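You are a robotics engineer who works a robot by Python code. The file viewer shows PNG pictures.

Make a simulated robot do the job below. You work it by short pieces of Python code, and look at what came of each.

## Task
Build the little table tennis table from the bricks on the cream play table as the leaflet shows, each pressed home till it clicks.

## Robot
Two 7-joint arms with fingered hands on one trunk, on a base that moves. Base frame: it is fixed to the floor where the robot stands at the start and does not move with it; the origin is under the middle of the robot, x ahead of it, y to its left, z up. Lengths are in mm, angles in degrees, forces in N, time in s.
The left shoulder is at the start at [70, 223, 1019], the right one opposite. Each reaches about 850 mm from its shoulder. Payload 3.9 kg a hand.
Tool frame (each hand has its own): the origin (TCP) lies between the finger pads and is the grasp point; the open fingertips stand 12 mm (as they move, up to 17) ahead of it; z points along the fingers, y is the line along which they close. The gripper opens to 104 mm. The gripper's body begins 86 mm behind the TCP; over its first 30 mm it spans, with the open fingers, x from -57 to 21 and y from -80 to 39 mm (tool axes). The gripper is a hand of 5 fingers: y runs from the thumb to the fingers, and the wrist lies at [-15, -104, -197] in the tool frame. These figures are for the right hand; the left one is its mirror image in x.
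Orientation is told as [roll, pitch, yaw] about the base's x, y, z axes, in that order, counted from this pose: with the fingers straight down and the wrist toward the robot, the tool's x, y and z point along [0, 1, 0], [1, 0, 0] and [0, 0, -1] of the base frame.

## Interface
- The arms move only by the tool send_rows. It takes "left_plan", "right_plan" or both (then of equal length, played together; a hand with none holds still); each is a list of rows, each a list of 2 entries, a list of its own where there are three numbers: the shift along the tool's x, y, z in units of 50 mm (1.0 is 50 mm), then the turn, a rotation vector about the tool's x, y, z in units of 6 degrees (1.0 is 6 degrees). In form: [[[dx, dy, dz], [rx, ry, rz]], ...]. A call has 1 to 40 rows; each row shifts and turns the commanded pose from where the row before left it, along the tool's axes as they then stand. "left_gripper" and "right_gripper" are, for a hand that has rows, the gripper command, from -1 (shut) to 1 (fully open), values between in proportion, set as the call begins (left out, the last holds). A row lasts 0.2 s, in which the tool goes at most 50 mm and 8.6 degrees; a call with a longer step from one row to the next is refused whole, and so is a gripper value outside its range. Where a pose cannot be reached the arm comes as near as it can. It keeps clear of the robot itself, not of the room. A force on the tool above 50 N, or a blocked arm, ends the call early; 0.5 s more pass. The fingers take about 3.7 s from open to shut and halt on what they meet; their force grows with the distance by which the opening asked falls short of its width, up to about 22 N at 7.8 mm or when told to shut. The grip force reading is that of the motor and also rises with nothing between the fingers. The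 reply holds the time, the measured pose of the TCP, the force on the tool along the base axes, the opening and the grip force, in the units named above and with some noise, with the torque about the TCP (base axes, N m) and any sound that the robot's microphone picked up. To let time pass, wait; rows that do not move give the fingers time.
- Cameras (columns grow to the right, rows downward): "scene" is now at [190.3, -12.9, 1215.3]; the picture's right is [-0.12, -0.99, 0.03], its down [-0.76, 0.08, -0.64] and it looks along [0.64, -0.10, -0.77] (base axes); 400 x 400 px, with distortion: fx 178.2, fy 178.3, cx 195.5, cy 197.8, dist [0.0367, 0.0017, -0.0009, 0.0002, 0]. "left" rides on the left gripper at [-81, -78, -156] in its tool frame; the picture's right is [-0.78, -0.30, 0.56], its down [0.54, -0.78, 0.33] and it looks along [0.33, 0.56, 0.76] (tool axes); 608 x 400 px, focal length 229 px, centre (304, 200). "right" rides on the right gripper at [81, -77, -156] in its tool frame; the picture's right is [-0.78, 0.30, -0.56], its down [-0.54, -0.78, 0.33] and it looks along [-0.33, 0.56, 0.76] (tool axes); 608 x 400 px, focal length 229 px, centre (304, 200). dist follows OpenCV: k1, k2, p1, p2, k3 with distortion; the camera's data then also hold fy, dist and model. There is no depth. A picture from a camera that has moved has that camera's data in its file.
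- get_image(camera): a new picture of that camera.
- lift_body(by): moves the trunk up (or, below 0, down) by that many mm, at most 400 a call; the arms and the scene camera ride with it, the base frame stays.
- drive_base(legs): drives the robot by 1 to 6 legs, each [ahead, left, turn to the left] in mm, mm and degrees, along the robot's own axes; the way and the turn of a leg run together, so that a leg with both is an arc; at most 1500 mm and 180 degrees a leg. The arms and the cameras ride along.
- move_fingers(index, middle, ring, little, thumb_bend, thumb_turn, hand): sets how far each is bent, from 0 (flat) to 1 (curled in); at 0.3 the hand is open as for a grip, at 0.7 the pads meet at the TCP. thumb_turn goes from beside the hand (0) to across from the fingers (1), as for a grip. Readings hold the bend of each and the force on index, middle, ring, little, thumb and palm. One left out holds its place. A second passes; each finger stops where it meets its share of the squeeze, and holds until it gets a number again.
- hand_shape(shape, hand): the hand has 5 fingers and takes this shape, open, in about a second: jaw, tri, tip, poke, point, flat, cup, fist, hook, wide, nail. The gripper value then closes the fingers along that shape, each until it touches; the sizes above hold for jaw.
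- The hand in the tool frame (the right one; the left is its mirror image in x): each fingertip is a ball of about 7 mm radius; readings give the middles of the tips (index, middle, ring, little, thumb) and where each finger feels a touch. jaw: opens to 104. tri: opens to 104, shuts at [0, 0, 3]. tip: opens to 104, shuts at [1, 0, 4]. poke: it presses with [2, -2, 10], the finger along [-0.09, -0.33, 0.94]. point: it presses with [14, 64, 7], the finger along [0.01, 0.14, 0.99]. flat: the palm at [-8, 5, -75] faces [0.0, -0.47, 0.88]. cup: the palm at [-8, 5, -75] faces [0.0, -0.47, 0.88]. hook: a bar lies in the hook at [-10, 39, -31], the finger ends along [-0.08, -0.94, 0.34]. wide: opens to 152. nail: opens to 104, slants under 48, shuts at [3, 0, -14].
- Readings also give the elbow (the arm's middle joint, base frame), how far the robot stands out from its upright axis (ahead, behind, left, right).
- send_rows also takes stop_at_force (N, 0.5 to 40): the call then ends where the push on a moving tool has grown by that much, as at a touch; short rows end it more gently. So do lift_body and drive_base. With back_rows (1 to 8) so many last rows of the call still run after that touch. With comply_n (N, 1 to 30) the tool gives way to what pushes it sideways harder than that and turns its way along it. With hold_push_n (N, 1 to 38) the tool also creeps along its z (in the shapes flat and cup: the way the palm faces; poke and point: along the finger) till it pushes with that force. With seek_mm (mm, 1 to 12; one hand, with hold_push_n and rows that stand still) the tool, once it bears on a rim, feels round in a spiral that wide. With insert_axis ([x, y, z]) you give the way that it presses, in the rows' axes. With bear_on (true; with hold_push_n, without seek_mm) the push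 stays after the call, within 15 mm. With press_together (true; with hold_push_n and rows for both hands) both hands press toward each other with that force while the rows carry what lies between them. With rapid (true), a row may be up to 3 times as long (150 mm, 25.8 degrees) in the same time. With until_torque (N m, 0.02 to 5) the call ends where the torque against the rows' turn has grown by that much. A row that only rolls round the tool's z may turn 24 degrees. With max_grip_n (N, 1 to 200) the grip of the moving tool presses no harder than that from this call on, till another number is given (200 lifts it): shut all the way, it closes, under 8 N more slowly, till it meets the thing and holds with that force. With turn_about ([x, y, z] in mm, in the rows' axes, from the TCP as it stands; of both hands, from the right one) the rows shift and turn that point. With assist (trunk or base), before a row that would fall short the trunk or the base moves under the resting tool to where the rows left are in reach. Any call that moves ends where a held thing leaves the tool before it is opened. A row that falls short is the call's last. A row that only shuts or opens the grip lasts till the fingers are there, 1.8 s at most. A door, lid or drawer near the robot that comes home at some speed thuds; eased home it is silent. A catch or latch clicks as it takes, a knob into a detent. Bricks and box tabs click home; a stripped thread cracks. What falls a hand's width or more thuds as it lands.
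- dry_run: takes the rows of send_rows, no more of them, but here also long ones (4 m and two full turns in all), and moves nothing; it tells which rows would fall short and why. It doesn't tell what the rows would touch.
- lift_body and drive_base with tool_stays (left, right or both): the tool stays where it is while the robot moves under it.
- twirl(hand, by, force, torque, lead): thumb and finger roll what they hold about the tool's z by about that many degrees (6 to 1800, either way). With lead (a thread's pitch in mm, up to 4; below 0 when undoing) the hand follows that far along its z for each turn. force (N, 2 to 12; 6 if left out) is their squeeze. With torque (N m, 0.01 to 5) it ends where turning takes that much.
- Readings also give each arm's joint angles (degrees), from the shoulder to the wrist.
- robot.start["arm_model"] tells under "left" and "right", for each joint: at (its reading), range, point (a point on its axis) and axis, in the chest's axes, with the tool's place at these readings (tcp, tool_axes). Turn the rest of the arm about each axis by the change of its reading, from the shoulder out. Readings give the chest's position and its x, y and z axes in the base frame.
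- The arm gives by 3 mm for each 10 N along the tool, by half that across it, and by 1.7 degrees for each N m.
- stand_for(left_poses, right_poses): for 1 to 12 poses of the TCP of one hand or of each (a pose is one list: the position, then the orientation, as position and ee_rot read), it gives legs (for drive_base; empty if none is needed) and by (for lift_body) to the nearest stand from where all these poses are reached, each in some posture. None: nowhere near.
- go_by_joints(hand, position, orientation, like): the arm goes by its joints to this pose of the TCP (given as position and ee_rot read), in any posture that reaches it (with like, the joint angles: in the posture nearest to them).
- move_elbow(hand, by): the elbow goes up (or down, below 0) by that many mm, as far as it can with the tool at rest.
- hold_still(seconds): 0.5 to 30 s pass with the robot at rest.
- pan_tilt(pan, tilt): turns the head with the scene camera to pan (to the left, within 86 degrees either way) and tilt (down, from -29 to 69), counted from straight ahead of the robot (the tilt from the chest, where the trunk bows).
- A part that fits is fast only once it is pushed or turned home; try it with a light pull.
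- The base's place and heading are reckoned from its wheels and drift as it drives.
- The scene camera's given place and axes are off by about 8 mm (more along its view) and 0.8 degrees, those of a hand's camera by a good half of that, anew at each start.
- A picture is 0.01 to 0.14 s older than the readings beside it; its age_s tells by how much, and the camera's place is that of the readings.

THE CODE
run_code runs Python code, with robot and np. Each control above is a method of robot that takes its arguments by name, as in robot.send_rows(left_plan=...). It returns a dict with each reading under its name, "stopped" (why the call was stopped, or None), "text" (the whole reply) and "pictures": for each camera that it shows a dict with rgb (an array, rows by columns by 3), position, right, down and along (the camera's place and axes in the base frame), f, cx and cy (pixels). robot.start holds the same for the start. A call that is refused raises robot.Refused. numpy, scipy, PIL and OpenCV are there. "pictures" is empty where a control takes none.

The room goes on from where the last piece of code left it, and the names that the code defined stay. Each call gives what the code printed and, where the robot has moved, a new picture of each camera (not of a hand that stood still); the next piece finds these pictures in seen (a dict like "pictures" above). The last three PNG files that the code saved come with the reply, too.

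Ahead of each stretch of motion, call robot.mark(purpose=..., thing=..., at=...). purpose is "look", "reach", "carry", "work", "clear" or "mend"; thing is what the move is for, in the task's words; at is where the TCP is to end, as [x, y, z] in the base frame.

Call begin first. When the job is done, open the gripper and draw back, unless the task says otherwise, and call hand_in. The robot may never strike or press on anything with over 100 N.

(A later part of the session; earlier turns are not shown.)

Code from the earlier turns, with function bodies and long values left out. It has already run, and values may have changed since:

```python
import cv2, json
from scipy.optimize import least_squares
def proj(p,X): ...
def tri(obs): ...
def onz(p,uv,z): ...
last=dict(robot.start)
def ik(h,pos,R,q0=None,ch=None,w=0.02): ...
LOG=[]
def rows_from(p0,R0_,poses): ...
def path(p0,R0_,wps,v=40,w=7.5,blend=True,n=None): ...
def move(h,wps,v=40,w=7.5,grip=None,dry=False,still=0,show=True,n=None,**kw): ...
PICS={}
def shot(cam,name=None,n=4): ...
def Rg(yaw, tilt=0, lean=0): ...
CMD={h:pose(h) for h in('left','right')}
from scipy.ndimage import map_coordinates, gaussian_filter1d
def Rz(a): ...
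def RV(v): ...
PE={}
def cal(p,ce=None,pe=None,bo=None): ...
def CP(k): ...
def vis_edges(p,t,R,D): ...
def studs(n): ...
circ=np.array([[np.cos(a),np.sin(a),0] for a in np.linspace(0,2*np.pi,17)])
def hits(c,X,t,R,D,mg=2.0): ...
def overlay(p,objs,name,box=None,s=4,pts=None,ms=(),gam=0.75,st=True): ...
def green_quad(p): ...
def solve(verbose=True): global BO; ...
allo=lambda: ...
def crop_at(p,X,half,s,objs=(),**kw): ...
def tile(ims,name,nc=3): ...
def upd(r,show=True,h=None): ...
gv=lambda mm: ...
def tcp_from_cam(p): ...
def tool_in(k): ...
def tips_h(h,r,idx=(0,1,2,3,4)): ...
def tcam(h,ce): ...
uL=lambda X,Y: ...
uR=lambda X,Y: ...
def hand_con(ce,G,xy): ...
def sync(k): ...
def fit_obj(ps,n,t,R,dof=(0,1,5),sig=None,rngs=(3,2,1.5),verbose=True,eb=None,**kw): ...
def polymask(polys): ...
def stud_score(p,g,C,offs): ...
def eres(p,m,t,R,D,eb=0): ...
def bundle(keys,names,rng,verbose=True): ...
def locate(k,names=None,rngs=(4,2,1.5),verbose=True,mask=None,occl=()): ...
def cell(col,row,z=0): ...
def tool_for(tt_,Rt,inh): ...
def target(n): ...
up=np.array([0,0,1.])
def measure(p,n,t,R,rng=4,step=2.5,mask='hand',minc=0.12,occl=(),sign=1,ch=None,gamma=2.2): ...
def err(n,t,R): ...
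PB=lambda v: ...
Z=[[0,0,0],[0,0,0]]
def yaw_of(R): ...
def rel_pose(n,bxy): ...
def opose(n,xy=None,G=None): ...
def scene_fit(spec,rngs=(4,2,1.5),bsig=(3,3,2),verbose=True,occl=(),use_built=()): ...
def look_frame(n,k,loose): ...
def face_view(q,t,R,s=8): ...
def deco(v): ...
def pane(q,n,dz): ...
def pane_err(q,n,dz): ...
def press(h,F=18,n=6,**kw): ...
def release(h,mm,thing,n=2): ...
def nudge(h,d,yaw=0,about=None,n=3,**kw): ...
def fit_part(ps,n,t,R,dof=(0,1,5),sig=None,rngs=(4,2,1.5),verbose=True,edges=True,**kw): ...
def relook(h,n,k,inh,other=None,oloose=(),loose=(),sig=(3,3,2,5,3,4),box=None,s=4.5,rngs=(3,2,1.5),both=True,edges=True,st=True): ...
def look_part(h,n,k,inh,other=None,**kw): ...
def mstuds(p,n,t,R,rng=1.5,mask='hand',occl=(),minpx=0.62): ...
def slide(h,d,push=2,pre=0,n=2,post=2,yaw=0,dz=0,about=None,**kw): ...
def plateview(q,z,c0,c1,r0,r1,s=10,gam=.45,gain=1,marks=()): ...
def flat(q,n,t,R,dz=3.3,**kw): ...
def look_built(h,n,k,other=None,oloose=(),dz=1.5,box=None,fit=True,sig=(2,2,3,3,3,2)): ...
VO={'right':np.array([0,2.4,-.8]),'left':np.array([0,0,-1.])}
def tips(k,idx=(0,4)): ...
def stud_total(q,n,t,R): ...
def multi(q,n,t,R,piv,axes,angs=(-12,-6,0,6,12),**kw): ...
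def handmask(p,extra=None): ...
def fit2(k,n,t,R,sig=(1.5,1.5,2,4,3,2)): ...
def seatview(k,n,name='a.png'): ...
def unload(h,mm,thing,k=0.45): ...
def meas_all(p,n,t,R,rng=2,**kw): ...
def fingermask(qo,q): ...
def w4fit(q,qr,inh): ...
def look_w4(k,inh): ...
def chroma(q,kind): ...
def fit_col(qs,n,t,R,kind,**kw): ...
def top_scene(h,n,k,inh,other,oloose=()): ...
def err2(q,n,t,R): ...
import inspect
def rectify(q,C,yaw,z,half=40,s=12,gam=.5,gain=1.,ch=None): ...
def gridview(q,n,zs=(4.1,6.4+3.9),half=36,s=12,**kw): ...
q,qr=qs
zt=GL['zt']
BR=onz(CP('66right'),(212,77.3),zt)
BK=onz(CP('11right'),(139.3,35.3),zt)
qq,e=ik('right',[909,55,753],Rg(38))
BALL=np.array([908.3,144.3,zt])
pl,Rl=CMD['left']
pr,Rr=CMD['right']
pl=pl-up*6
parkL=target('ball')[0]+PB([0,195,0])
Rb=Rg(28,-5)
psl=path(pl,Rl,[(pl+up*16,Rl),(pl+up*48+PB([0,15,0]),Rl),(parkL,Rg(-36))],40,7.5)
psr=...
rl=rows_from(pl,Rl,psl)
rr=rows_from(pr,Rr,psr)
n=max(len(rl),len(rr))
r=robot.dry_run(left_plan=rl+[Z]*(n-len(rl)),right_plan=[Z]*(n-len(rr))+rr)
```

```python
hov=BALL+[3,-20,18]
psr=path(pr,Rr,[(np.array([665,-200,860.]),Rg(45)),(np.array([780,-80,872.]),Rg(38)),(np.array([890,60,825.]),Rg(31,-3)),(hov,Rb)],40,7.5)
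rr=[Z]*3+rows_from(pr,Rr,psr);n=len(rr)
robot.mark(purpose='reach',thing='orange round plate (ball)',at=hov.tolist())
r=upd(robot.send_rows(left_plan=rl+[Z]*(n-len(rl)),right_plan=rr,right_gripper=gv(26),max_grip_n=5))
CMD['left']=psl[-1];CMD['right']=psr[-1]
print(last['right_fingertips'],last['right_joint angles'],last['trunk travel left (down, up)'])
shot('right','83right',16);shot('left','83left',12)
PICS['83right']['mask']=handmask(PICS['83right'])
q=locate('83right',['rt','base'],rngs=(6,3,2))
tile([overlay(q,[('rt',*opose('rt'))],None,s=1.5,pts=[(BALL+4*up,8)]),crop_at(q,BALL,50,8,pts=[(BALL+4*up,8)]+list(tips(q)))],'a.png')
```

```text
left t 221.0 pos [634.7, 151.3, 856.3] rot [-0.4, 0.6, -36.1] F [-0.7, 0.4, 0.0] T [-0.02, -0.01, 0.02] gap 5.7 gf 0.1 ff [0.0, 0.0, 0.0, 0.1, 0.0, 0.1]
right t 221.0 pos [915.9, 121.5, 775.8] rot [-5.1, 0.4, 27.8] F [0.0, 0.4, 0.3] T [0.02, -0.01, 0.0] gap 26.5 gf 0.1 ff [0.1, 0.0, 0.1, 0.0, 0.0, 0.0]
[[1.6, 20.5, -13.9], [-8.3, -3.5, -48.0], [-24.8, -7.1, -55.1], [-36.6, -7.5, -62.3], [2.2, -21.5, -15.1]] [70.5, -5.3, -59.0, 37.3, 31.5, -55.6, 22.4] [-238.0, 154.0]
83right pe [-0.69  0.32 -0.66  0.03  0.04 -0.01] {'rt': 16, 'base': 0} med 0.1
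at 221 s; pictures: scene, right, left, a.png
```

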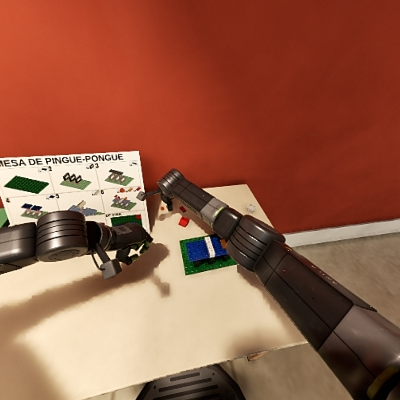

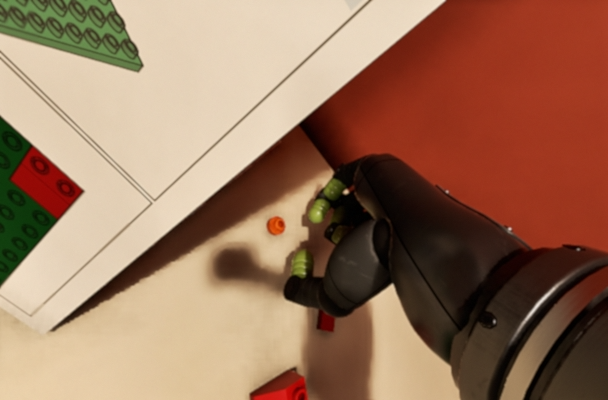

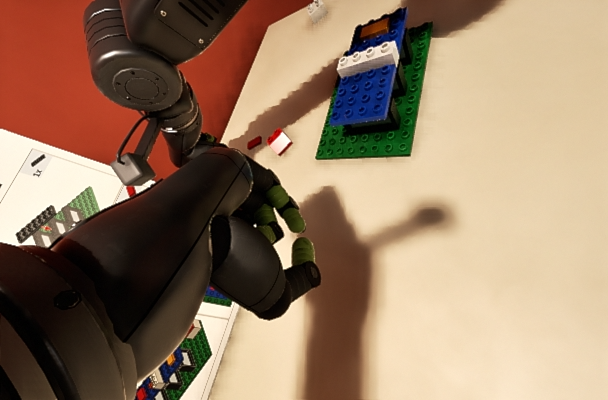

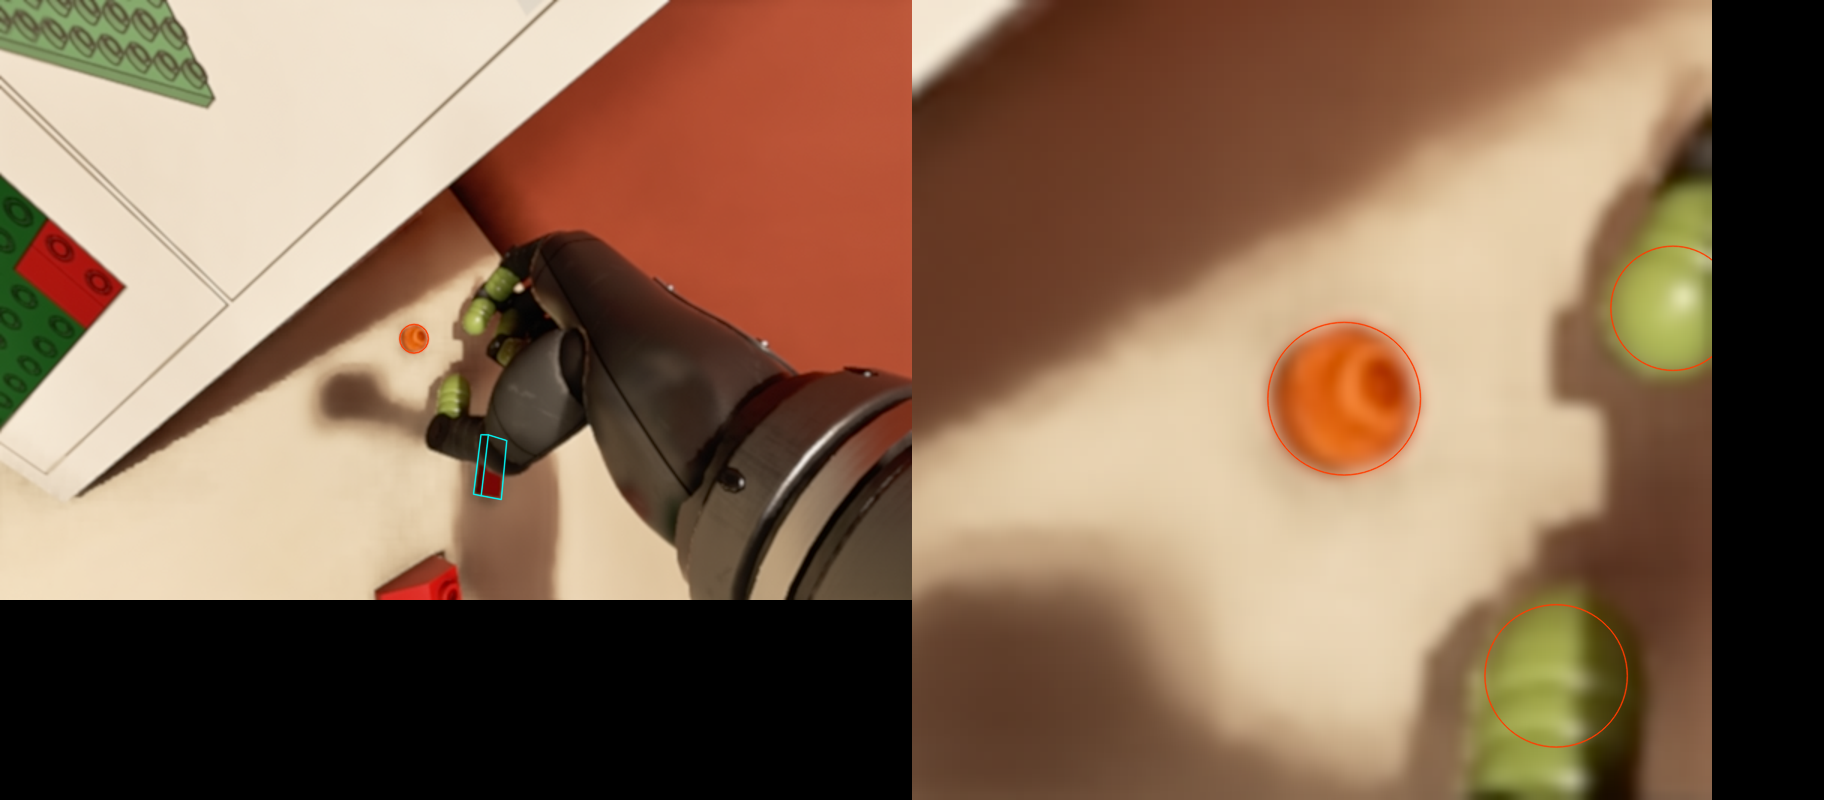

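```python
BR2=onz(q,(45,333),zt);print(BR2,tri([(q,(45,333)),(CP('66right'),(212,77.3))]))
TR=np.array([924.4,198.3,1023.5]);print(proj(q,[BR2+(TR-BR2)*s for s in(0,.3,.5,.7)]))
lat=np.array([-.207,.978,0]);e=(TR-BR2)/np.linalg.norm(TR-BR2);nn=np.cross(e,lat);nn/=np.linalg.norm(nn);print(nn)
tt,RR=tool_in(q);(a,_),(b,_)=tips(q);mid=(a+b)/2;d=BALL+up*7.5-mid;print('shift',d,'cam dist now',(q['position']-BR2)@nn,'then',(q['position']+d-BR2)@nn,'lat',(q['position']+d-BR2)@lat, 'ball lat',(BALL-BR2)@lat)
def ball_draw(p,C,half=24,s=16,rb=7.6,gam=.7,R=np.eye(3),gain=1,extra=()):
    pp=dict(p);pp['rgb']=p['rgb']*gain
    u=proj(p,C+4*up)[0];box=[int(u[0]-half),int(u[1]-half),int(u[0]-half)+2*half,int(u[1]-half)+2*half];im=overlay(pp,[],None,box,s,gam=gam)
    f=lambda uv:np.int32(np.round(((np.array(uv)-box[:2]+.5)*s-.5)*16))
    for z,r_,col in((0,rb,(0,255,255)),(6.4,rb,(0,255,255)),(9.9,4.8,(255,0,255))):cv2.polylines(im,[f(proj(p,C+(circ*r_+[0,0,z])@R.T))],False,col,1,cv2.LINE_AA,4)
    for c_ in extra:cv2.polylines(im,[f(proj(p,c_+circ*4.8))],False,(255,255,0),1,cv2.LINE_AA,4)
    return im
ql=CP('83left')
tile([ball_draw(q,BALL),crop_at(q,BALL+4*up,24,16),crop_at(ql,q['position'],48,8,pts=[(q['position'],25)])],'a.png',2)
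```

```text
[776.06 166.37 760.08] (array([777.43, 165.82, 766.35]), [2.3, 0.9])
[[  45.    333.  ]
 [ 165.59  232.92]
 [ 314.19  109.6 ]
 [ 615.4  -140.37]]
[-0.85 -0.18  0.5 ]
shift [ -5.69  18.51 -21.7 ] cam dist now 59.86192433271416 then 50.537445086053765 lat 17.875964039079385 ball lat -48.955984692562154
at 221 s; pictures: a.png
```

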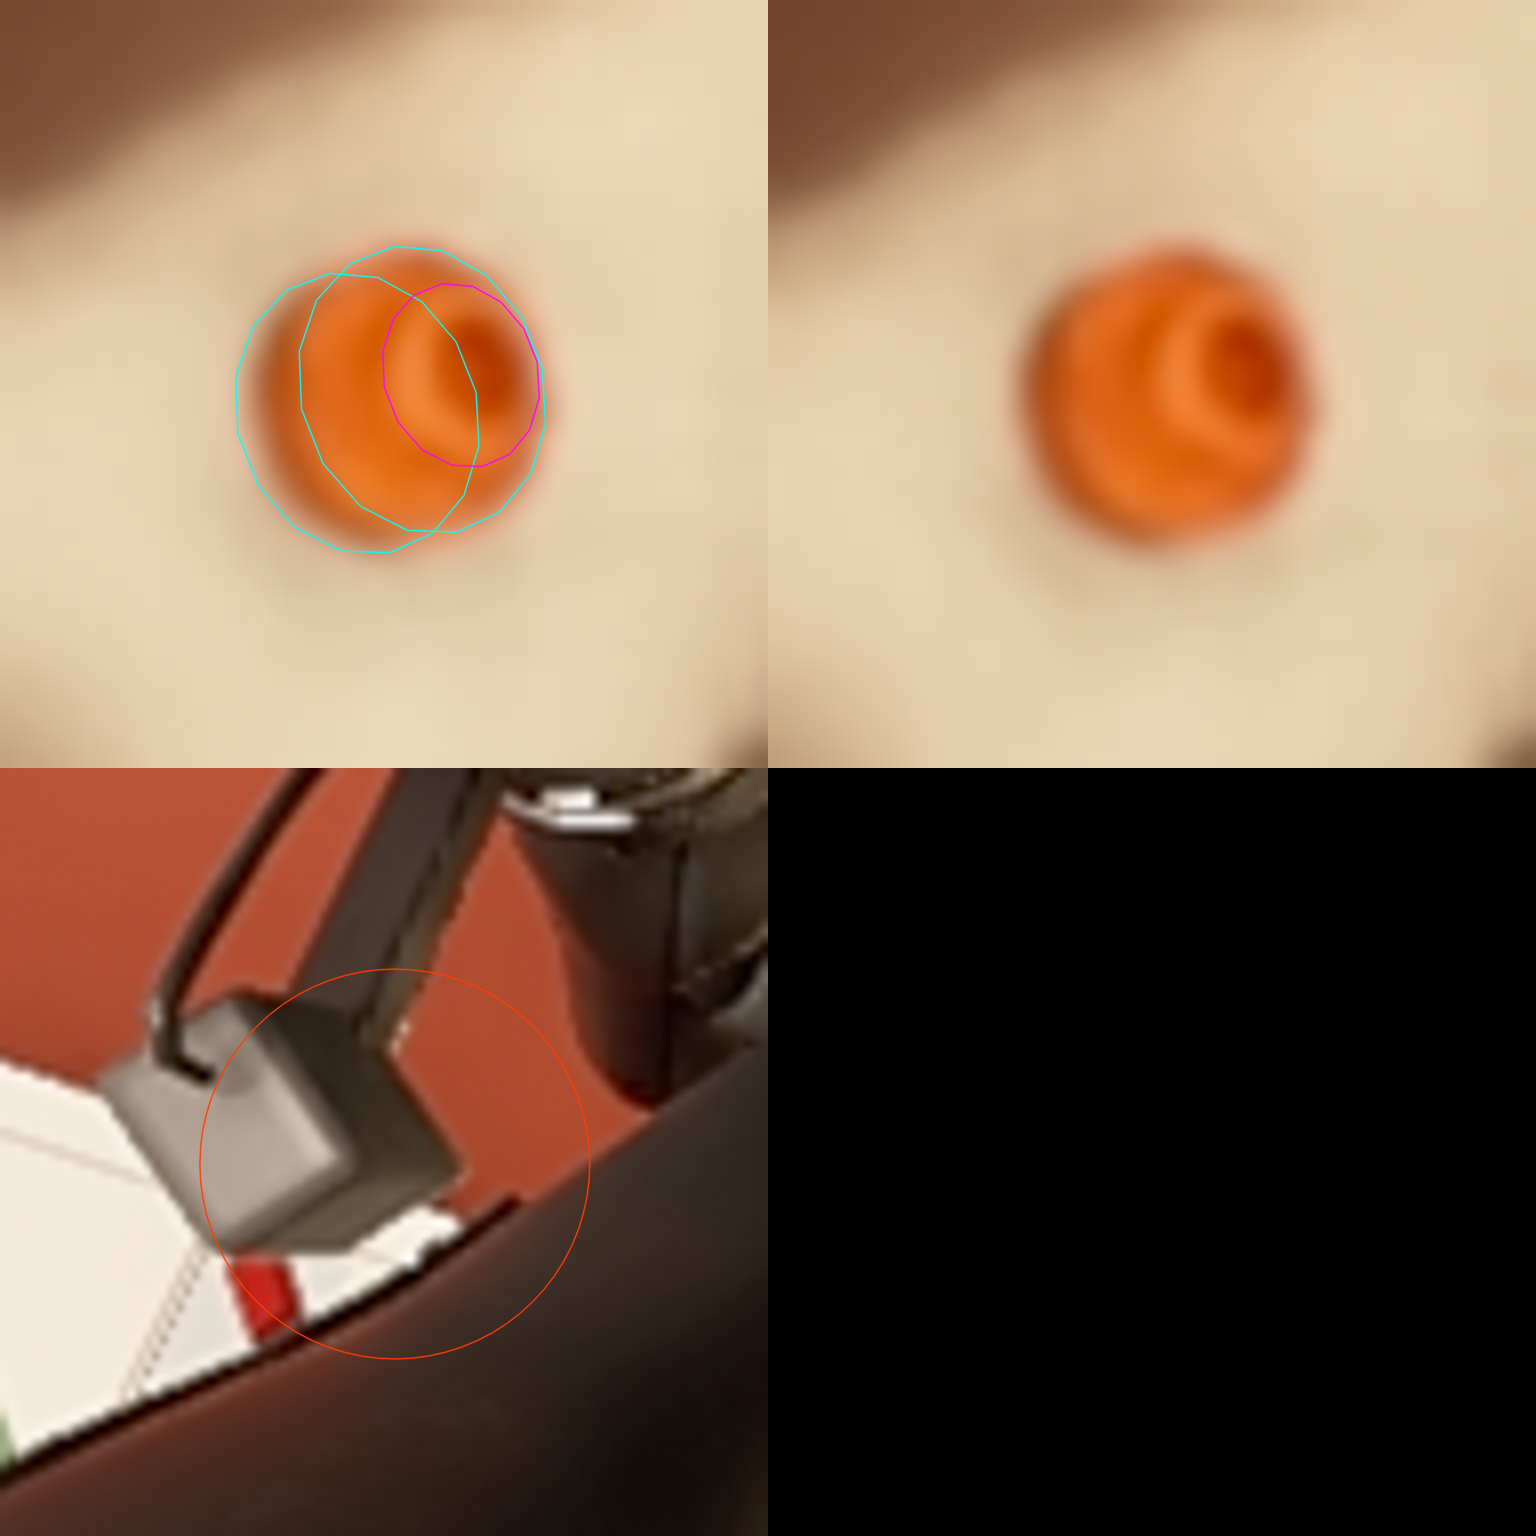

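```python
BALL=onz(q,proj(q,BALL+4*up)[0]+[0.4,0],zt+4)-4*up;print(BALL)
sync(q)
GP=np.array([3.4,-0.5,-14.3])+VO['right']
goal=BALL+up*(7.3+4.5)-Rb@GP
robot.mark(purpose='reach',thing='orange round plate (ball)',at=(goal-4.5*up).tolist())
r=move('right',[(goal+[1,-4,8],Rb),(goal,Rb)],n=4)
def ball_fit(p,C,R=np.eye(3),rb=7.7,mask=None,thr=None,verbose=True):
    "fit x,y of the ball (height fixed) to its orange outline"
    im=p['rgb'];g=(im[...,0]-im[...,1])/(im[...,0]+im[...,1]+10);C=np.array(C,float);an=np.linspace(0,2*np.pi,48,endpoint=False);cc=np.c_[np.cos(an),np.sin(an),0*an]
    L=np.r_[cc*rb,cc*rb+[0,0,6.4],cc*4.8+[0,0,9.9]]@R.T;N=cc[:,:2]
    for it in range(3):
        uv=proj(p,C+L);idx=(uv@N.T).argmax(0);ob=[]
        for i,n_ in zip(idx,N):
            u=uv[i]
            if mask is not None and mask[int(u[1]+n_[1]+.5),int(u[0]+n_[0]+.5)]:continue
            ts=np.arange(-4,4.01,.25);pr=map_coordinates(g,[u[1]+ts*n_[1],u[0]+ts*n_[0]],order=1);gr=-gaussian_filter1d(pr,2.5,order=1);j=4+gr[4:-4].argmax();w=np.clip(gr[j-4:j+5]-.4*gr[j],0,None)
            if gr[j]>0.005:ob.append((i,u+n_*(w*ts[j-4:j+5]).sum()/w.sum(),n_))
        I=[o[0] for o in ob];U=np.array([o[1] for o in ob]);NN=np.array([o[2] for o in ob])
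        o=least_squares(lambda x:np.r_[((proj(p,C+[x[0],x[1],0]+L[I])-U)*NN).sum(1)+x[2],x[2]*.5],np.zeros(3),loss='soft_l1',f_scale=.3);C=C+[o.x[0],o.x[1],0]
    if verbose:print('ball',C,'n',len(I),'bias',round(o.x[2],2),'med',np.median(np.abs(o.fun)).round(2))
    return C
shot('right','84right',16);q=CP('84right')
C=ball_fit(q,BALL);C=ball_fit(q,C);tt,RR=tool_in(q);print('ball - grip point (yaw axes)',Rz(28).T@(C+7.3*up-tt-RR@GP),last['right_fingertips'])
tile([ball_draw(q,C),crop_at(q,C+4*up,48,8,pts=list(tips(q)))],'a.png',2)
```

```text
[908.64 144.1  760.08]
sync right [ 1.85 -0.93 -4.  ] [-0.19  0.24  0.02]
right t 222.2 pos [910.5, 139.2, 759.9] rot [-5.1, 0.4, 27.8] F [-0.5, -0.5, 0.3] T [0.02, 0.02, -0.01] gap 26.5 gf 0.1 ff [0.0, 0.1, 0.1, 0.1, 0.0, 0.0]
ball [910.01 142.24 760.08] n 48 bias -0.58 med 0.14
ball [910.03 142.23 760.08] n 48 bias -0.57 med 0.13
ball - grip point (yaw axes) [ 0.49 -2.13 -6.5 ] [[1.6, 20.5, -13.9], [-8.3, -3.5, -48.0], [-24.8, -7.1, -55.1], [-36.6, -7.5, -62.3], [2.2, -21.5, -15.1]]
at 222 s; pictures: scene, right, a.png
```

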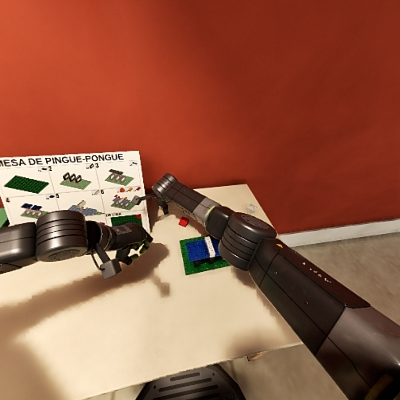

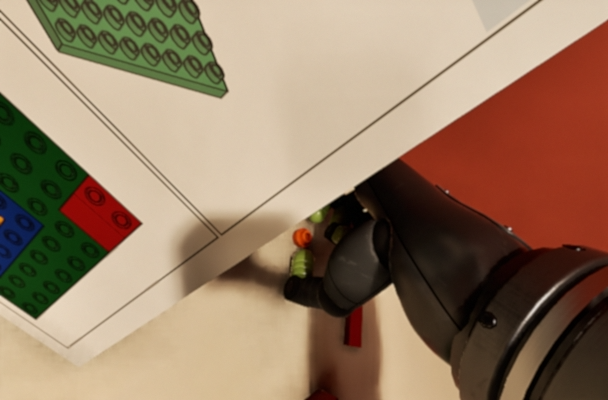

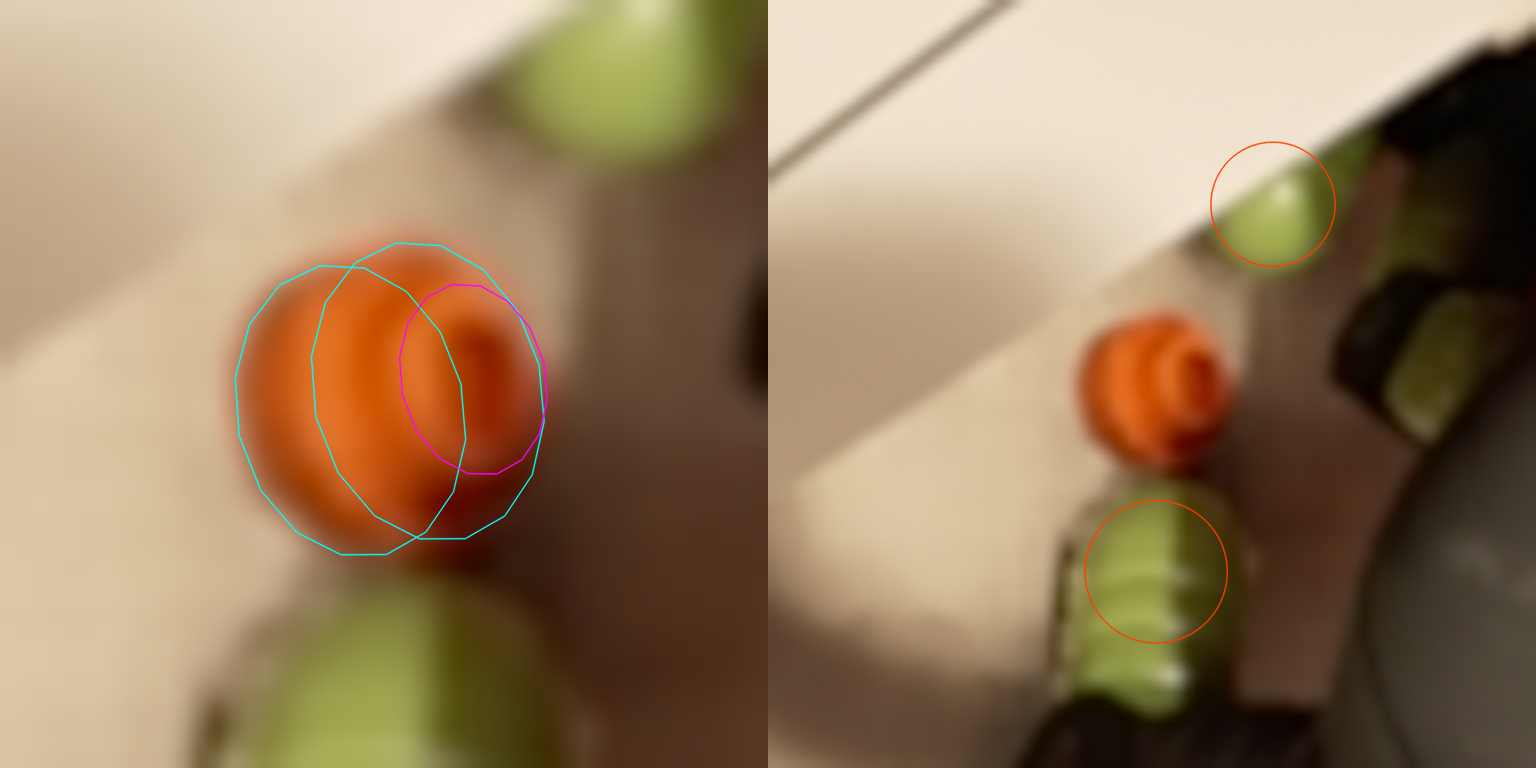

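```python
r=press('right',3,4)
print(last['right_fingertips'])
shot('right','85right',16);q=CP('85right')
tt,RR=tool_in(q);(a,_),(b,_)=tips(q);print(a,b)
PE['85right']=np.zeros(6)
dz=min(a[2],b[2])-zt-7.0;q=dict(q);q['position']=q['position']-dz*up
C=ball_fit(q,BALL);C=ball_fit(q,C);tt,RR=tool_in(q);print('dz',dz,'ball - grip point (yaw axes)',Rz(28).T@(C+7.3*up-tt-RR@GP))
tile([ball_draw(q,C),crop_at(q,C+4*up,48,8,pts=list(tips(q)))],'a.png',2)
```

```text
right t 223.3 pos [910.9, 139.1, 755.2] rot [-5.1, 0.4, 27.8] F [1.6, 0.2, 0.3] T [0.03, -0.01, -0.02] gap 26.5 gf 0.0 ff [0.1, 0.0, 0.0, 0.0, 0.0, 0.1]
  STOP: None {'left_mean force': [0.07, 0.19, 0.1], 'right_mean force': [0.08, -0.07, -0.25]}
[[1.6, 20.5, -13.9], [-8.3, -3.5, -48.0], [-24.8, -7.1, -55.1], [-36.6, -7.5, -62.3], [2.2, -21.5, -15.1]]
[928.77 152.62 767.85] [891.33 133.59 769.22]
ball [909.25 143.53 760.08] n 48 bias -0.48 med 0.21
ball [909.26 143.52 760.08] n 48 bias -0.47 med 0.2
dz 0.7681320518723851 ball - grip point (yaw axes) [-0.51 -0.73 -0.05]
at 223 s; pictures: scene, right, a.png
```

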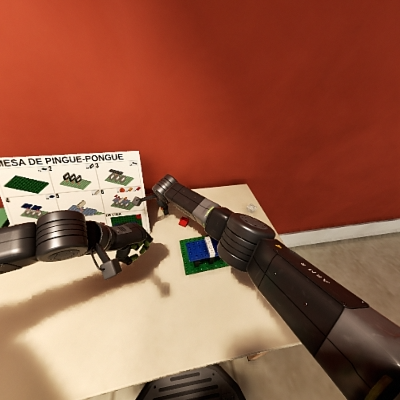

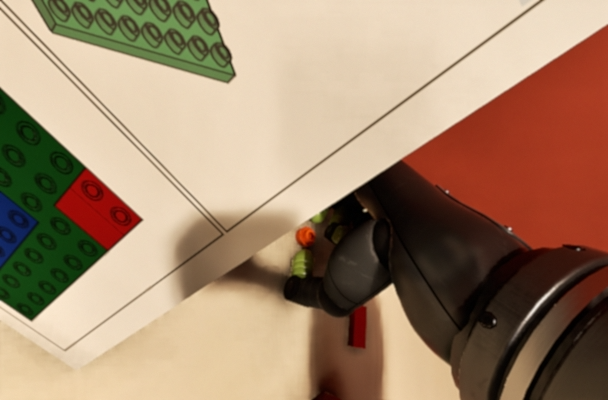

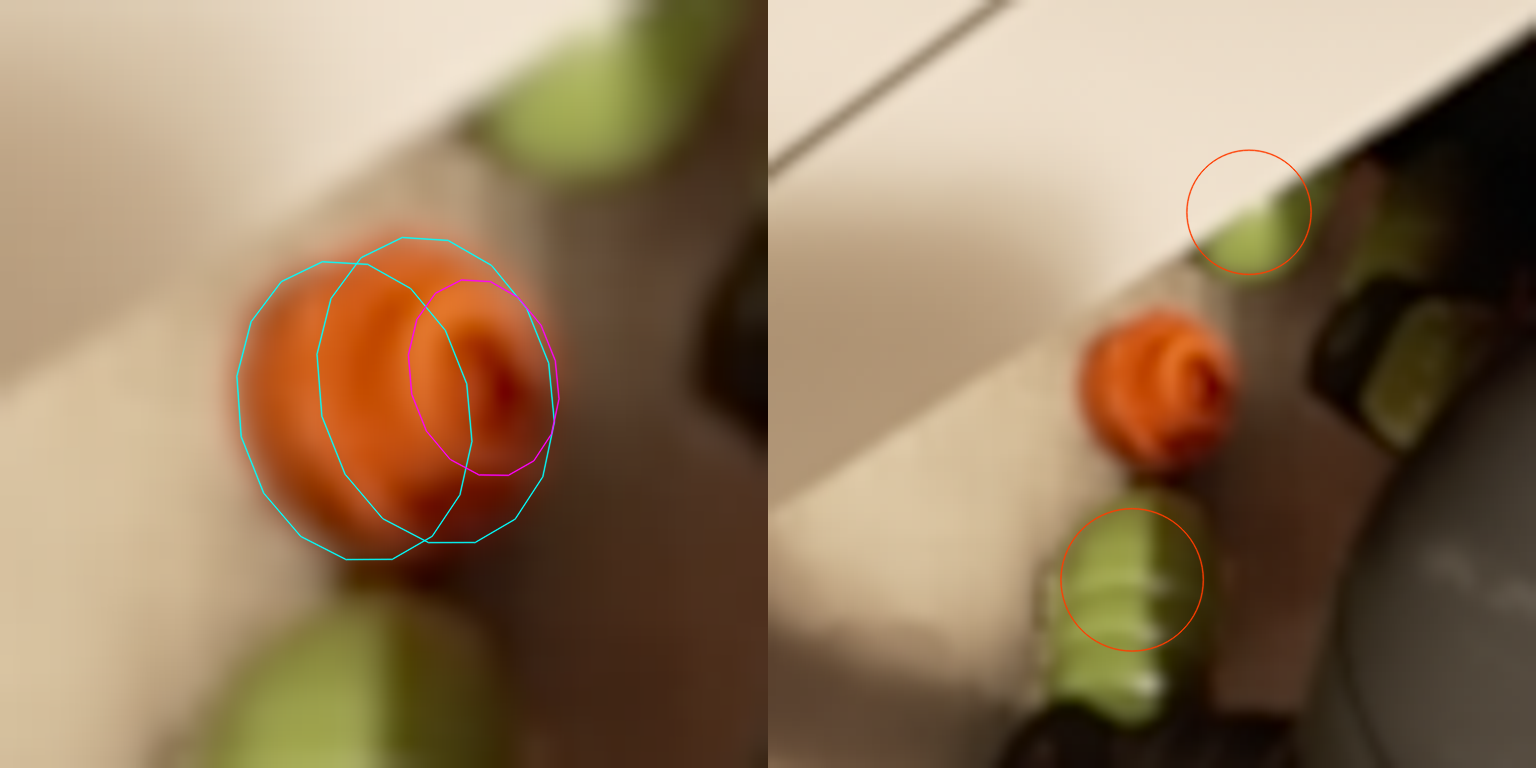

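```python
r=slide('right',(0.2,-1.1),n=1,post=3,push=3)
print(last['right_fingertips'])
shot('right','86right',16);q=CP('86right')
tt,RR=tool_in(q);(a,_),(b,_)=tips(q);print(a,b)
dz=min(a[2],b[2])-zt-6.6;q=dict(q);q['position']=q['position']-dz*up
C=ball_fit(q,BALL);C=ball_fit(q,C);tt,RR=tool_in(q);print('dz',dz,'ball - grip point (yaw axes)',Rz(28).T@(C+7.3*up-tt-RR@GP))
tile([ball_draw(q,C),crop_at(q,C+4*up,48,8,pts=list(tips(q)))],'a.png',2)
for l in LOG:
    if l.get('right_shape')=='nail' and l.get('right_finger_gap',99)<30:print(l['right_finger_gap'],l['right_fingertips'][0],l['right_fingertips'][4],l.get('right_touch'))
```

```text
right t 224.3 pos [911.6, 138.8, 753.2] rot [-5.0, 0.3, 27.9] F [-1.4, 0.7, 1.9] T [0.04, -0.03, 0.02] gap 26.5 gf 0.0 ff [2.7, 0.1, 0.0, 0.0, 0.0, 0.1]
  STOP: None {'left_mean force': [0.42, -0.06, -0.19], 'right_mean force': [-0.03, 0.31, 2.32], 'right_touch': [[5.6, 14.8, -7.1], None, None, None, None]}
[[1.6, 20.5, -13.9], [-8.3, -3.5, -48.0], [-24.8, -7.1, -55.1], [-36.6, -7.5, -62.3], [2.2, -21.5, -15.1]]
[929.83 151.7  765.68] [892.42 132.62 767.  ]
ball [910.2  141.9  760.08] n 48 bias 0.01 med 0.27
ball [910.21 141.91 760.08] n 48 bias -0.01 med 0.26
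dz -0.9989599693595661 ball - grip point (yaw axes) [-0.93 -1.27  0.37]
0.0 [4.0, 3.1, -15.5] [2.4, -7.6, -14.6] [[6.2, 3.5, -9.1], None, None, None, None]
0.0 [4.5, 3.1, -13.3] [2.5, -9.4, -15.7] None
0.0 [4.5, 3.1, -13.3] [2.5, -9.4, -15.7] None
19.1 [3.3, 16.5, -14.7] [1.7, -17.0, -14.9] None
19.1 [3.3, 16.5, -14.7] [1.7, -17.0, -14.9] None
19.2 [3.2, 15.8, -14.4] [1.7, -17.0, -14.9] [[-0.8, 21.1, -8.9], None, None, None, [2.8, -21.0, -9.0]]
18.4 [3.2, 15.8, -14.4] [1.6, -17.6, -16.0] [[-0.7, 21.8, -9.2], None, None, None, [3.3, -21.3, -8.8]]
17.2 [3.2, 15.8, -14.4] [1.8, -16.2, -15.1] [[3.1, 10.4, -6.7], None, None, None, [4.9, -14.9, -8.7]]
15.8 [2.9, 15.5, -13.0] [1.8, -16.2, -15.1] [[3.2, 11.2, -7.6], None, None, None, [4.4, -11.8, -8.0]]
15.8 [2.9, 15.5, -13.0] [1.8, -16.2, -15.1] [[3.1, 11.9, -7.7], None, None, None, [3.1, -12.2, -7.7]]
16.4 [2.3, 16.3, -14.8] [1.8, -16.2, -15.1] [[3.9, 11.1, -7.4], None, None, None, [4.6, -12.8, -8.5]]
17.1 [2.3, 16.3, -14.8] [1.5, -15.9, -16.0] [[3.1, 13.9, -7.8], None, None, None, [2.3, -14.6, -8.7]]
16.9 [2.3, 16.3, -14.8] [1.5, -15.9, -16.0] [[4.5, 14.4, -8.3], None, None, None, [2.0, -15.8, -9.6]]
20.3 [2.3, 16.3, -14.8] [1.2, -16.2, -16.9] [[4.5, 16.1, -9.4], None, None, None, [-0.2, -19.4, -9.6]]
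19.8 [3.0, 16.8, -13.3] [2.5, -18.1, -14.6] None
19.3 [3.0, 16.8, -13.3] [2.5, -18.1, -14.6] None
20.6 [3.3, 17.2, -14.2] [2.5, -18.1, -14.6] [[2.3, 22.9, -10.4], None, None, None, [1.4, -21.4, -8.9]]
15.9 [3.1, 15.4, -12.8] [2.3, -16.4, -14.8] [[3.9, 12.0, -7.9], None, None, None, [6.1, -13.6, -8.4]]
15.8 [3.1, 15.4, -12.8] [2.3, -16.4, -14.8] [[3.2, 11.2, -7.1], None, None, None, [4.4, -13.3, -7.9]]
15.9 [3.1, 15.4, -12.8] [2.6, -17.5, -14.2] [[4.8, 12.4, -7.1], None, None, None, [4.1, -13.4, -8.3]]
15.9 [3.1, 15.4, -12.8] [2.0, -17.0, -14.4] [[3.0, 11.8, -7.2], None, None, None, [3.1, -12.5, -7.9]]
17.5 [3.5, 15.4, -14.0] [3.1, -15.8, -15.8] [[3.3, 16.0, -9.1], None, None, None, [1.4, -15.2, -9.9]]
20.3 [3.5, 15.4, -14.0] [3.2, -16.5, -16.0] [[2.3, 18.8, -8.6], None, None, None, [0.4, -22.0, -10.0]]
21.3 [2.7, 16.4, -14.0] [1.2, -18.0, -14.4] None
21.0 [2.7, 16.4, -14.0] [2.8, -17.1, -14.7] None
21.0 [2.7, 16.4, -14.0] [2.8, -17.1, -14.7] None
21.0 [2.7, 16.4, -14.0] [2.8, -17.1, -14.7] None
21.0 [2.7, 16.4, -14.0] [2.8, -17.1, -14.7] None
21.0 [2.7, 16.4, -14.0] [2.8, -17.1, -14.7] None
21.0 [2.7, 16.4, -14.0] [2.8, -17.1, -14.7] None
21.0 [2.7, 16.4, -14.0] [2.8, -17.1, -14.7] None
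21.0 [2.7, 16.4, -14.0] [2.8, -17.1, -14.7] None
21.0 [2.7, 16.4, -14.0] [2.8, -17.1, -14.7] None
21.0 [2.7, 16.4, -14.0] [2.8, -17.1, -14.7] None
21.0 [2.7, 16.4, -14.0] [2.8, -17.1, -14.7] None
21.0 [2.7, 16.4, -14.0] [2.8, -17.1, -14.7] None
21.0 [2.7, 16.4, -14.0] [2.8, -17.1, -14.7] None
21.0 [2.7, 16.4, -14.0] [2.8, -17.1, -14.7] None
21.0 [2.7, 16.4, -14.0] [2.8, -17.1, -14.7] None
21.0 [2.7, 16.4, -14.0] [2.8, -17.1, -14.7] None
21.0 [2.7, 16.4, -14.0] [2.8, -17.1, -14.7] None
21.0 [2.7, 16.4, -14.0] [2.8, -17.1, -14.7] None
21.0 [2.7, 16.4, -14.0] [2.8, -17.1, -14.7] None
21.0 [2.7, 16.4, -14.0] [2.8, -17.1, -14.7] None
21.0 [2.7, 16.4, -14.0] [2.8, -17.1, -14.7] None
21.0 [2.7, 16.4, -14.0] [2.8, -17.1, -14.7] None
21.0 [2.7, 16.4, -14.0] [2.8, -17.1, -14.7] None
21.0 [2.7, 16.4, -14.0] [2.8, -17.1, -14.7] None
21.0 [2.7, 16.4, -14.0] [2.8, -17.1, -14.7] None
21.0 [2.7, 16.4, -14.0] [2.8, -17.1, -14.7] None
26.5 [1.6, 20.5, -13.9] [2.2, -21.5, -15.1] None
26.5 [1.6, 20.5, -13.9] [2.2, -21.5, -15.1] None
26.5 [1.6, 20.5, -13.9] [2.2, -21.5, -15.1] None
26.5 [1.6, 20.5, -13.9] [2.2, -21.5, -15.1] [[5.6, 14.8, -7.1], None, None, None, None]
at 224 s; pictures: scene, a.png
```

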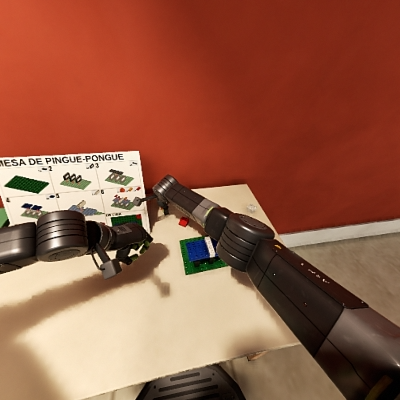

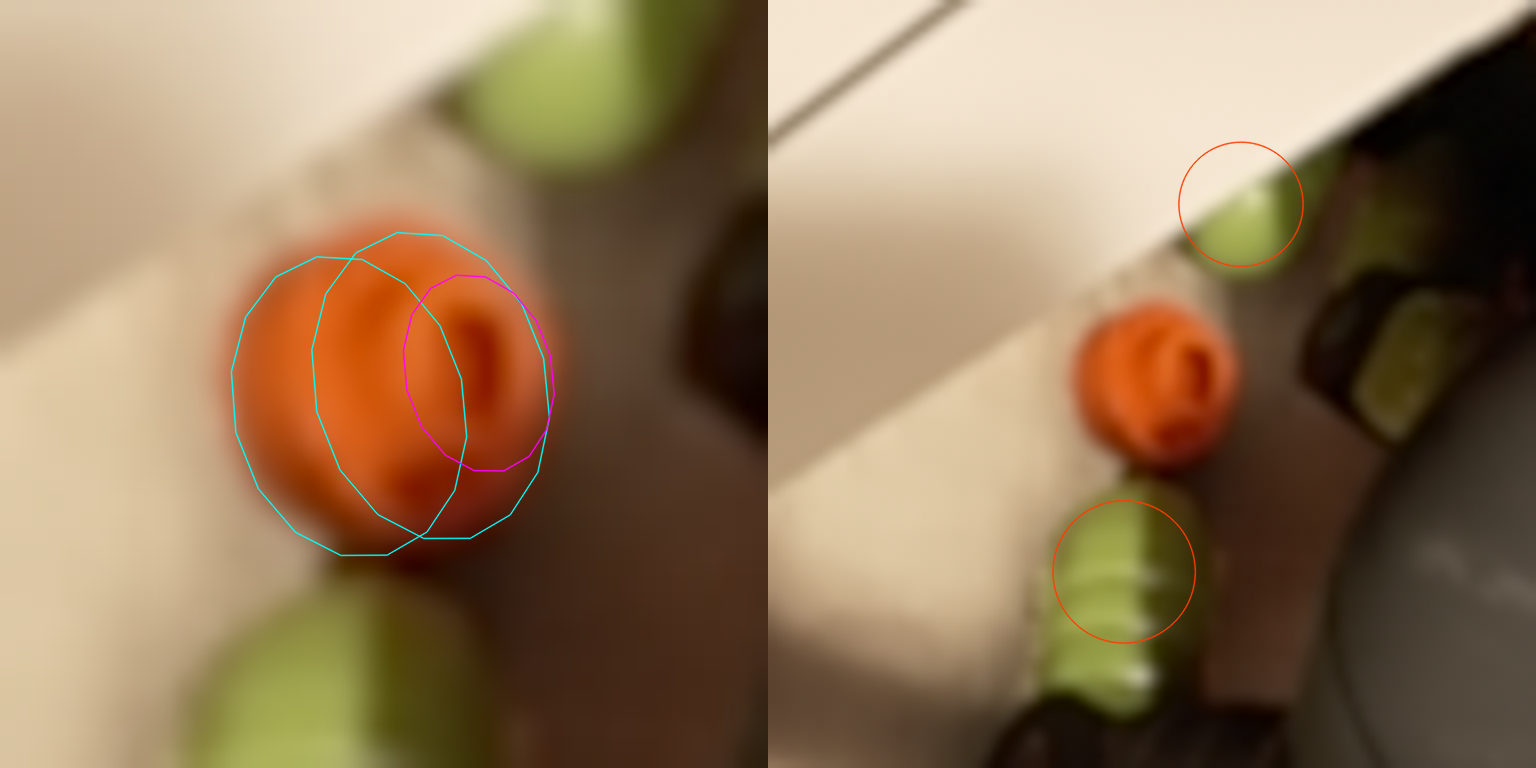

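```python
r=slide('right',(-0.3,-1.7),n=1,post=1,push=3)
r=press('right',3,6,right_gripper=-1,max_grip_n=5)
print(last['right_fingertips'])
shot('right','87right',16);q=CP('87right')
tt,RR=tool_in(q);(a,_),(b,_)=tips(q);print(a,b)
dz=(a[2]+b[2])/2-zt-7.3;q=dict(q);q['position']=q['position']-dz*up
C=ball_fit(q,BALL);C=ball_fit(q,C);tt,RR=tool_in(q);print('dz',dz,'ball - grip point (yaw axes)',Rz(28).T@(C+7.3*up-tt-RR@GP))
tile([ball_draw(q,C),crop_at(q,C+4*up,48,8,pts=list(tips(q))),crop_at(q,C+4*up,24,16)],'a.png',2)
```

```text
right t 224.9 pos [912.6, 137.6, 753.0] rot [-4.9, 0.0, 28.0] F [-0.4, 2.3, 3.4] T [0.06, -0.05, -0.02] gap 26.1 gf 0.0 ff [3.7, 0.0, 0.1, 0.0, 0.1, 0.0]
  STOP: None {'right_touch': [[5.6, 15.9, -7.0], None, None, None, None]}
right t 227.2 pos [912.1, 136.2, 752.9] rot [-4.9, 0.1, 27.9] F [0.5, -1.2, 2.8] T [0.05, -0.01, 0.0] gap 10.7 gf 5.3 ff [6.2, 0.0, 0.0, 0.0, 4.5, 0.0]
  STOP: None {'left_mean force': [-0.21, -0.12, -0.05], 'right_mean force': [0.91, -0.74, 2.84], 'right_touch': [[7.3, 9.0, -9.8], None, None, None, [6.0, -8.2, -12.0]]}
[[3.7, 10.9, -14.2], [-7.6, -3.0, -55.3], [-25.0, -6.6, -64.2], [-36.7, -6.0, -69.1], [3.5, -14.2, -15.7]]
[921.23 145.8  767.28] [899.09 133.99 768.91]
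ball [908.73 144.35 760.08] n 48 bias -0.93 med 0.24
ball [908.73 144.35 760.08] n 48 bias -0.93 med 0.24
dz 0.7180640377753891 ball - grip point (yaw axes) [-0.31  4.86  0.64]
at 227 s; pictures: scene, right, a.png
```

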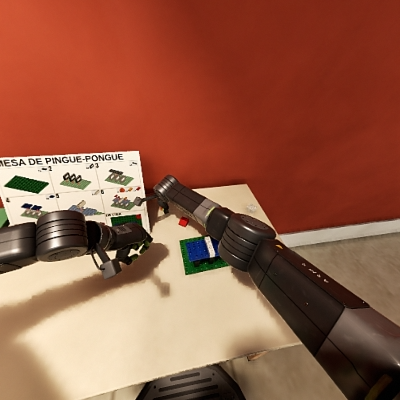

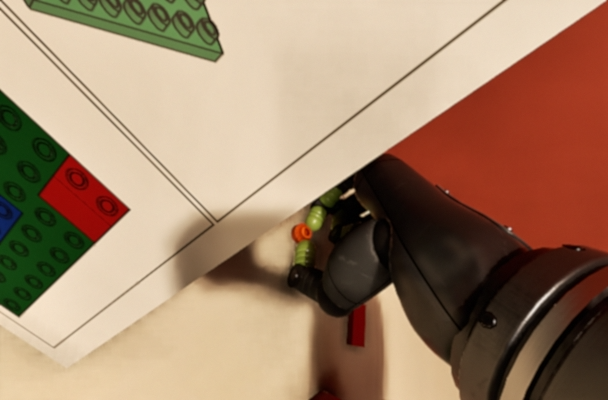

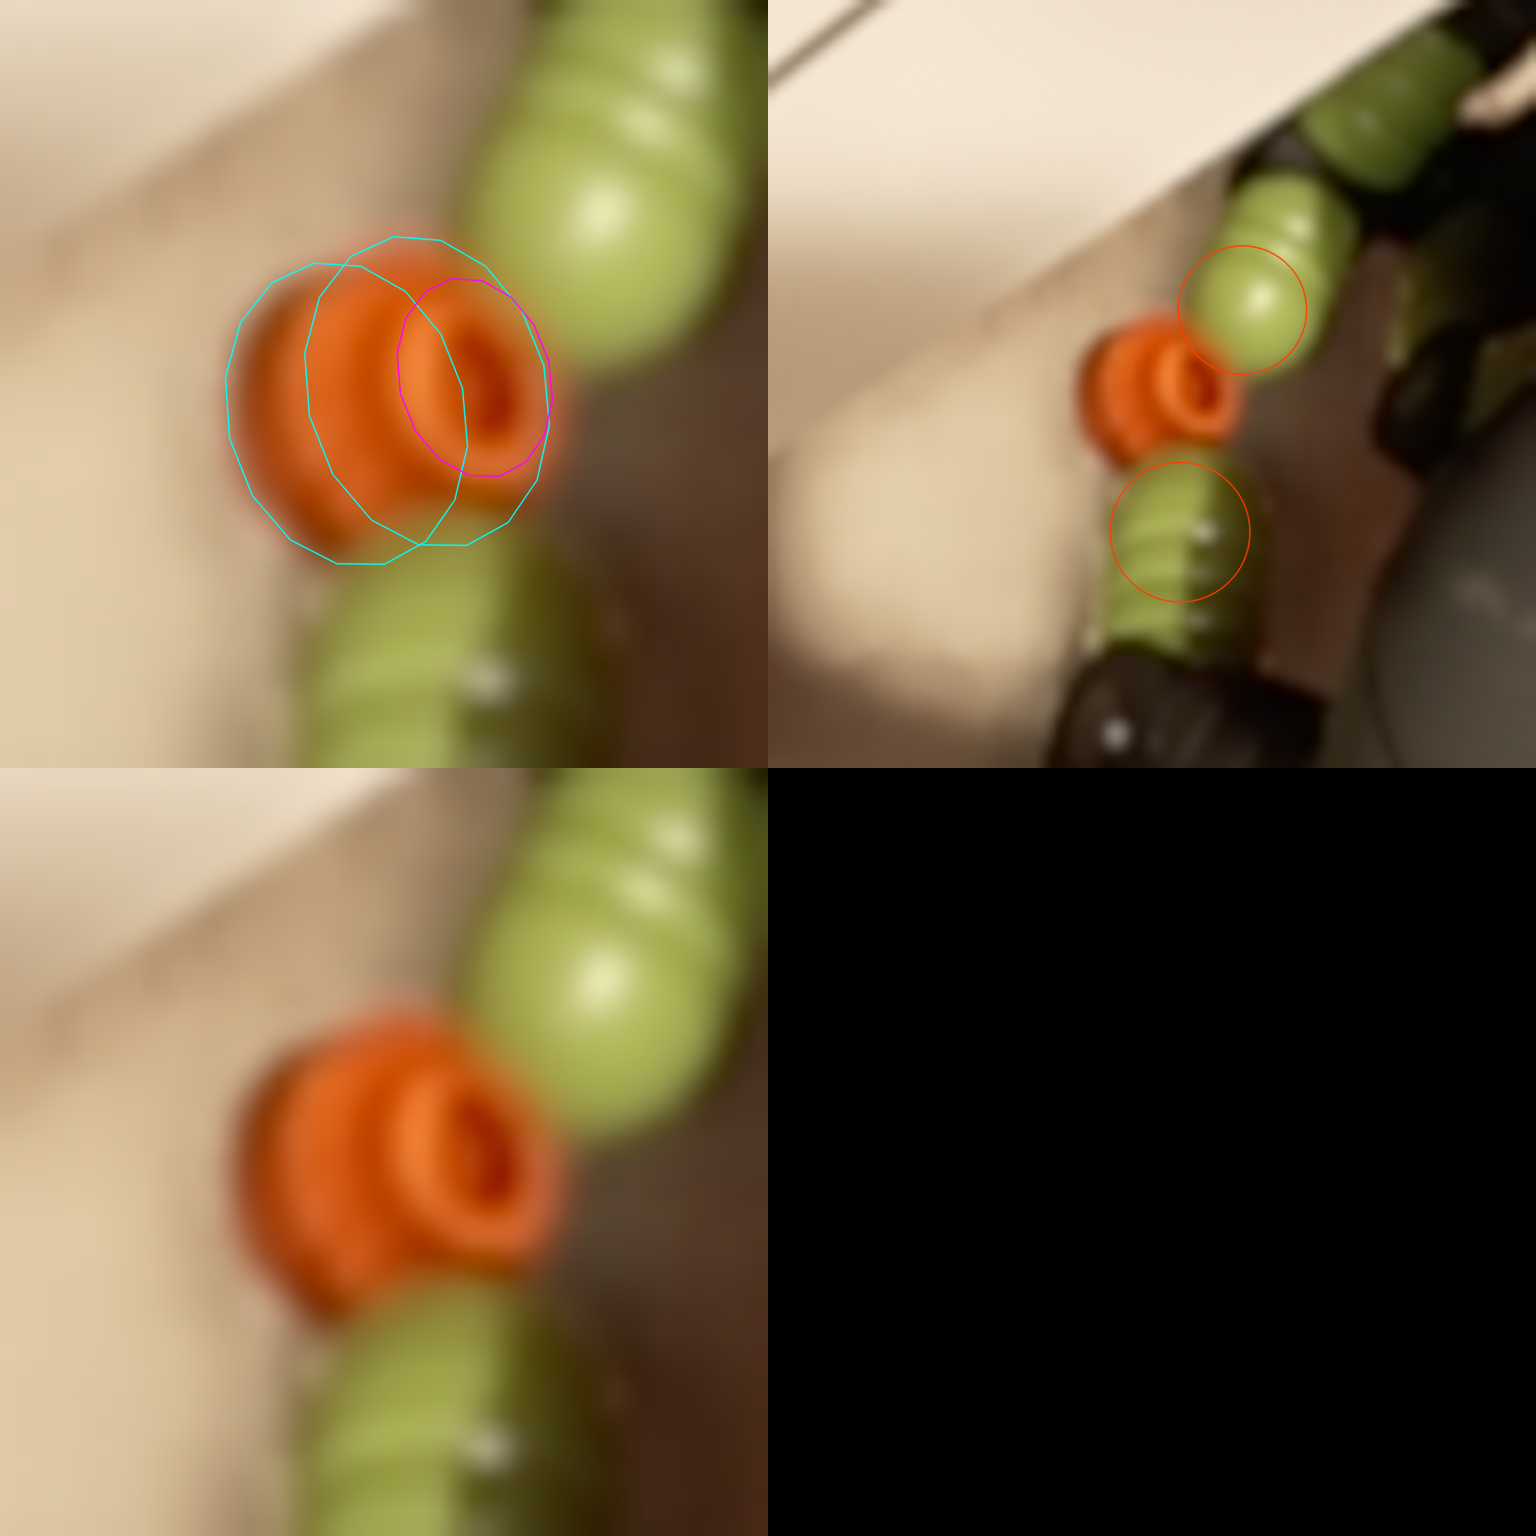

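```python
robot.mark(purpose='mend',thing='orange round plate (ball)',at=(CMD['right'][0]+Rz(28)@[0,2.5,0]).tolist())
r=slide('right',Rz(13)@[0,2.6,0],pre=1,n=1,post=2,push=2,right_gripper=gv(19))
print(last['right_fingertips'])
def ball_on_table(k):
    global q,C
    shot('right',k,16);q=CP(k)
    tt,RR=tool_in(q);(a,_),(b,_)=tips(q)
    dz=(a[2]+b[2])/2-zt-7.4;q=dict(q);q['position']=q['position']-dz*up
    C=ball_fit(q,BALL,verbose=False);C=ball_fit(q,C);tt,RR=tool_in(q);print('dz',dz,'ball - grip point (yaw axes)',Rz(28).T@(C+7.3*up-tt-RR@GP),'in tool',RR.T@(C-tt))
    tile([ball_draw(q,C),crop_at(q,C+4*up,48,8,pts=list(tips(q)))],'a.png',2)
ball_on_table('88right')
```

```text
right t 229.0 pos [911.8, 139.4, 754.1] rot [-5.0, 0.1, 27.9] F [0.0, 0.1, 1.3] T [0.0, 0.01, -0.01] gap 19.0 gf 0.0 ff [1.4, 0.0, 0.0, 0.1, 0.0, 0.0]
  STOP: None {'left_mean force': [-0.12, -0.23, -0.1], 'right_mean force': [0.21, -0.02, 1.6], 'right_touch': [[6.9, 17.6, -7.0], None, None, None, None]}
[[3.2, 15.3, -13.5], [-7.6, -3.0, -55.3], [-25.0, -6.6, -64.2], [-36.7, -6.0, -69.1], [2.9, -17.7, -15.7]]
ball [909.88 144.34 760.08] n 48 bias -0.05 med 0.32
dz -0.33447879828625027 ball - grip point (yaw axes) [0.54 0.61 0.23] in tool [ 3.13  2.36 -8.11]
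at 229 s; pictures: scene, right, a.png
```

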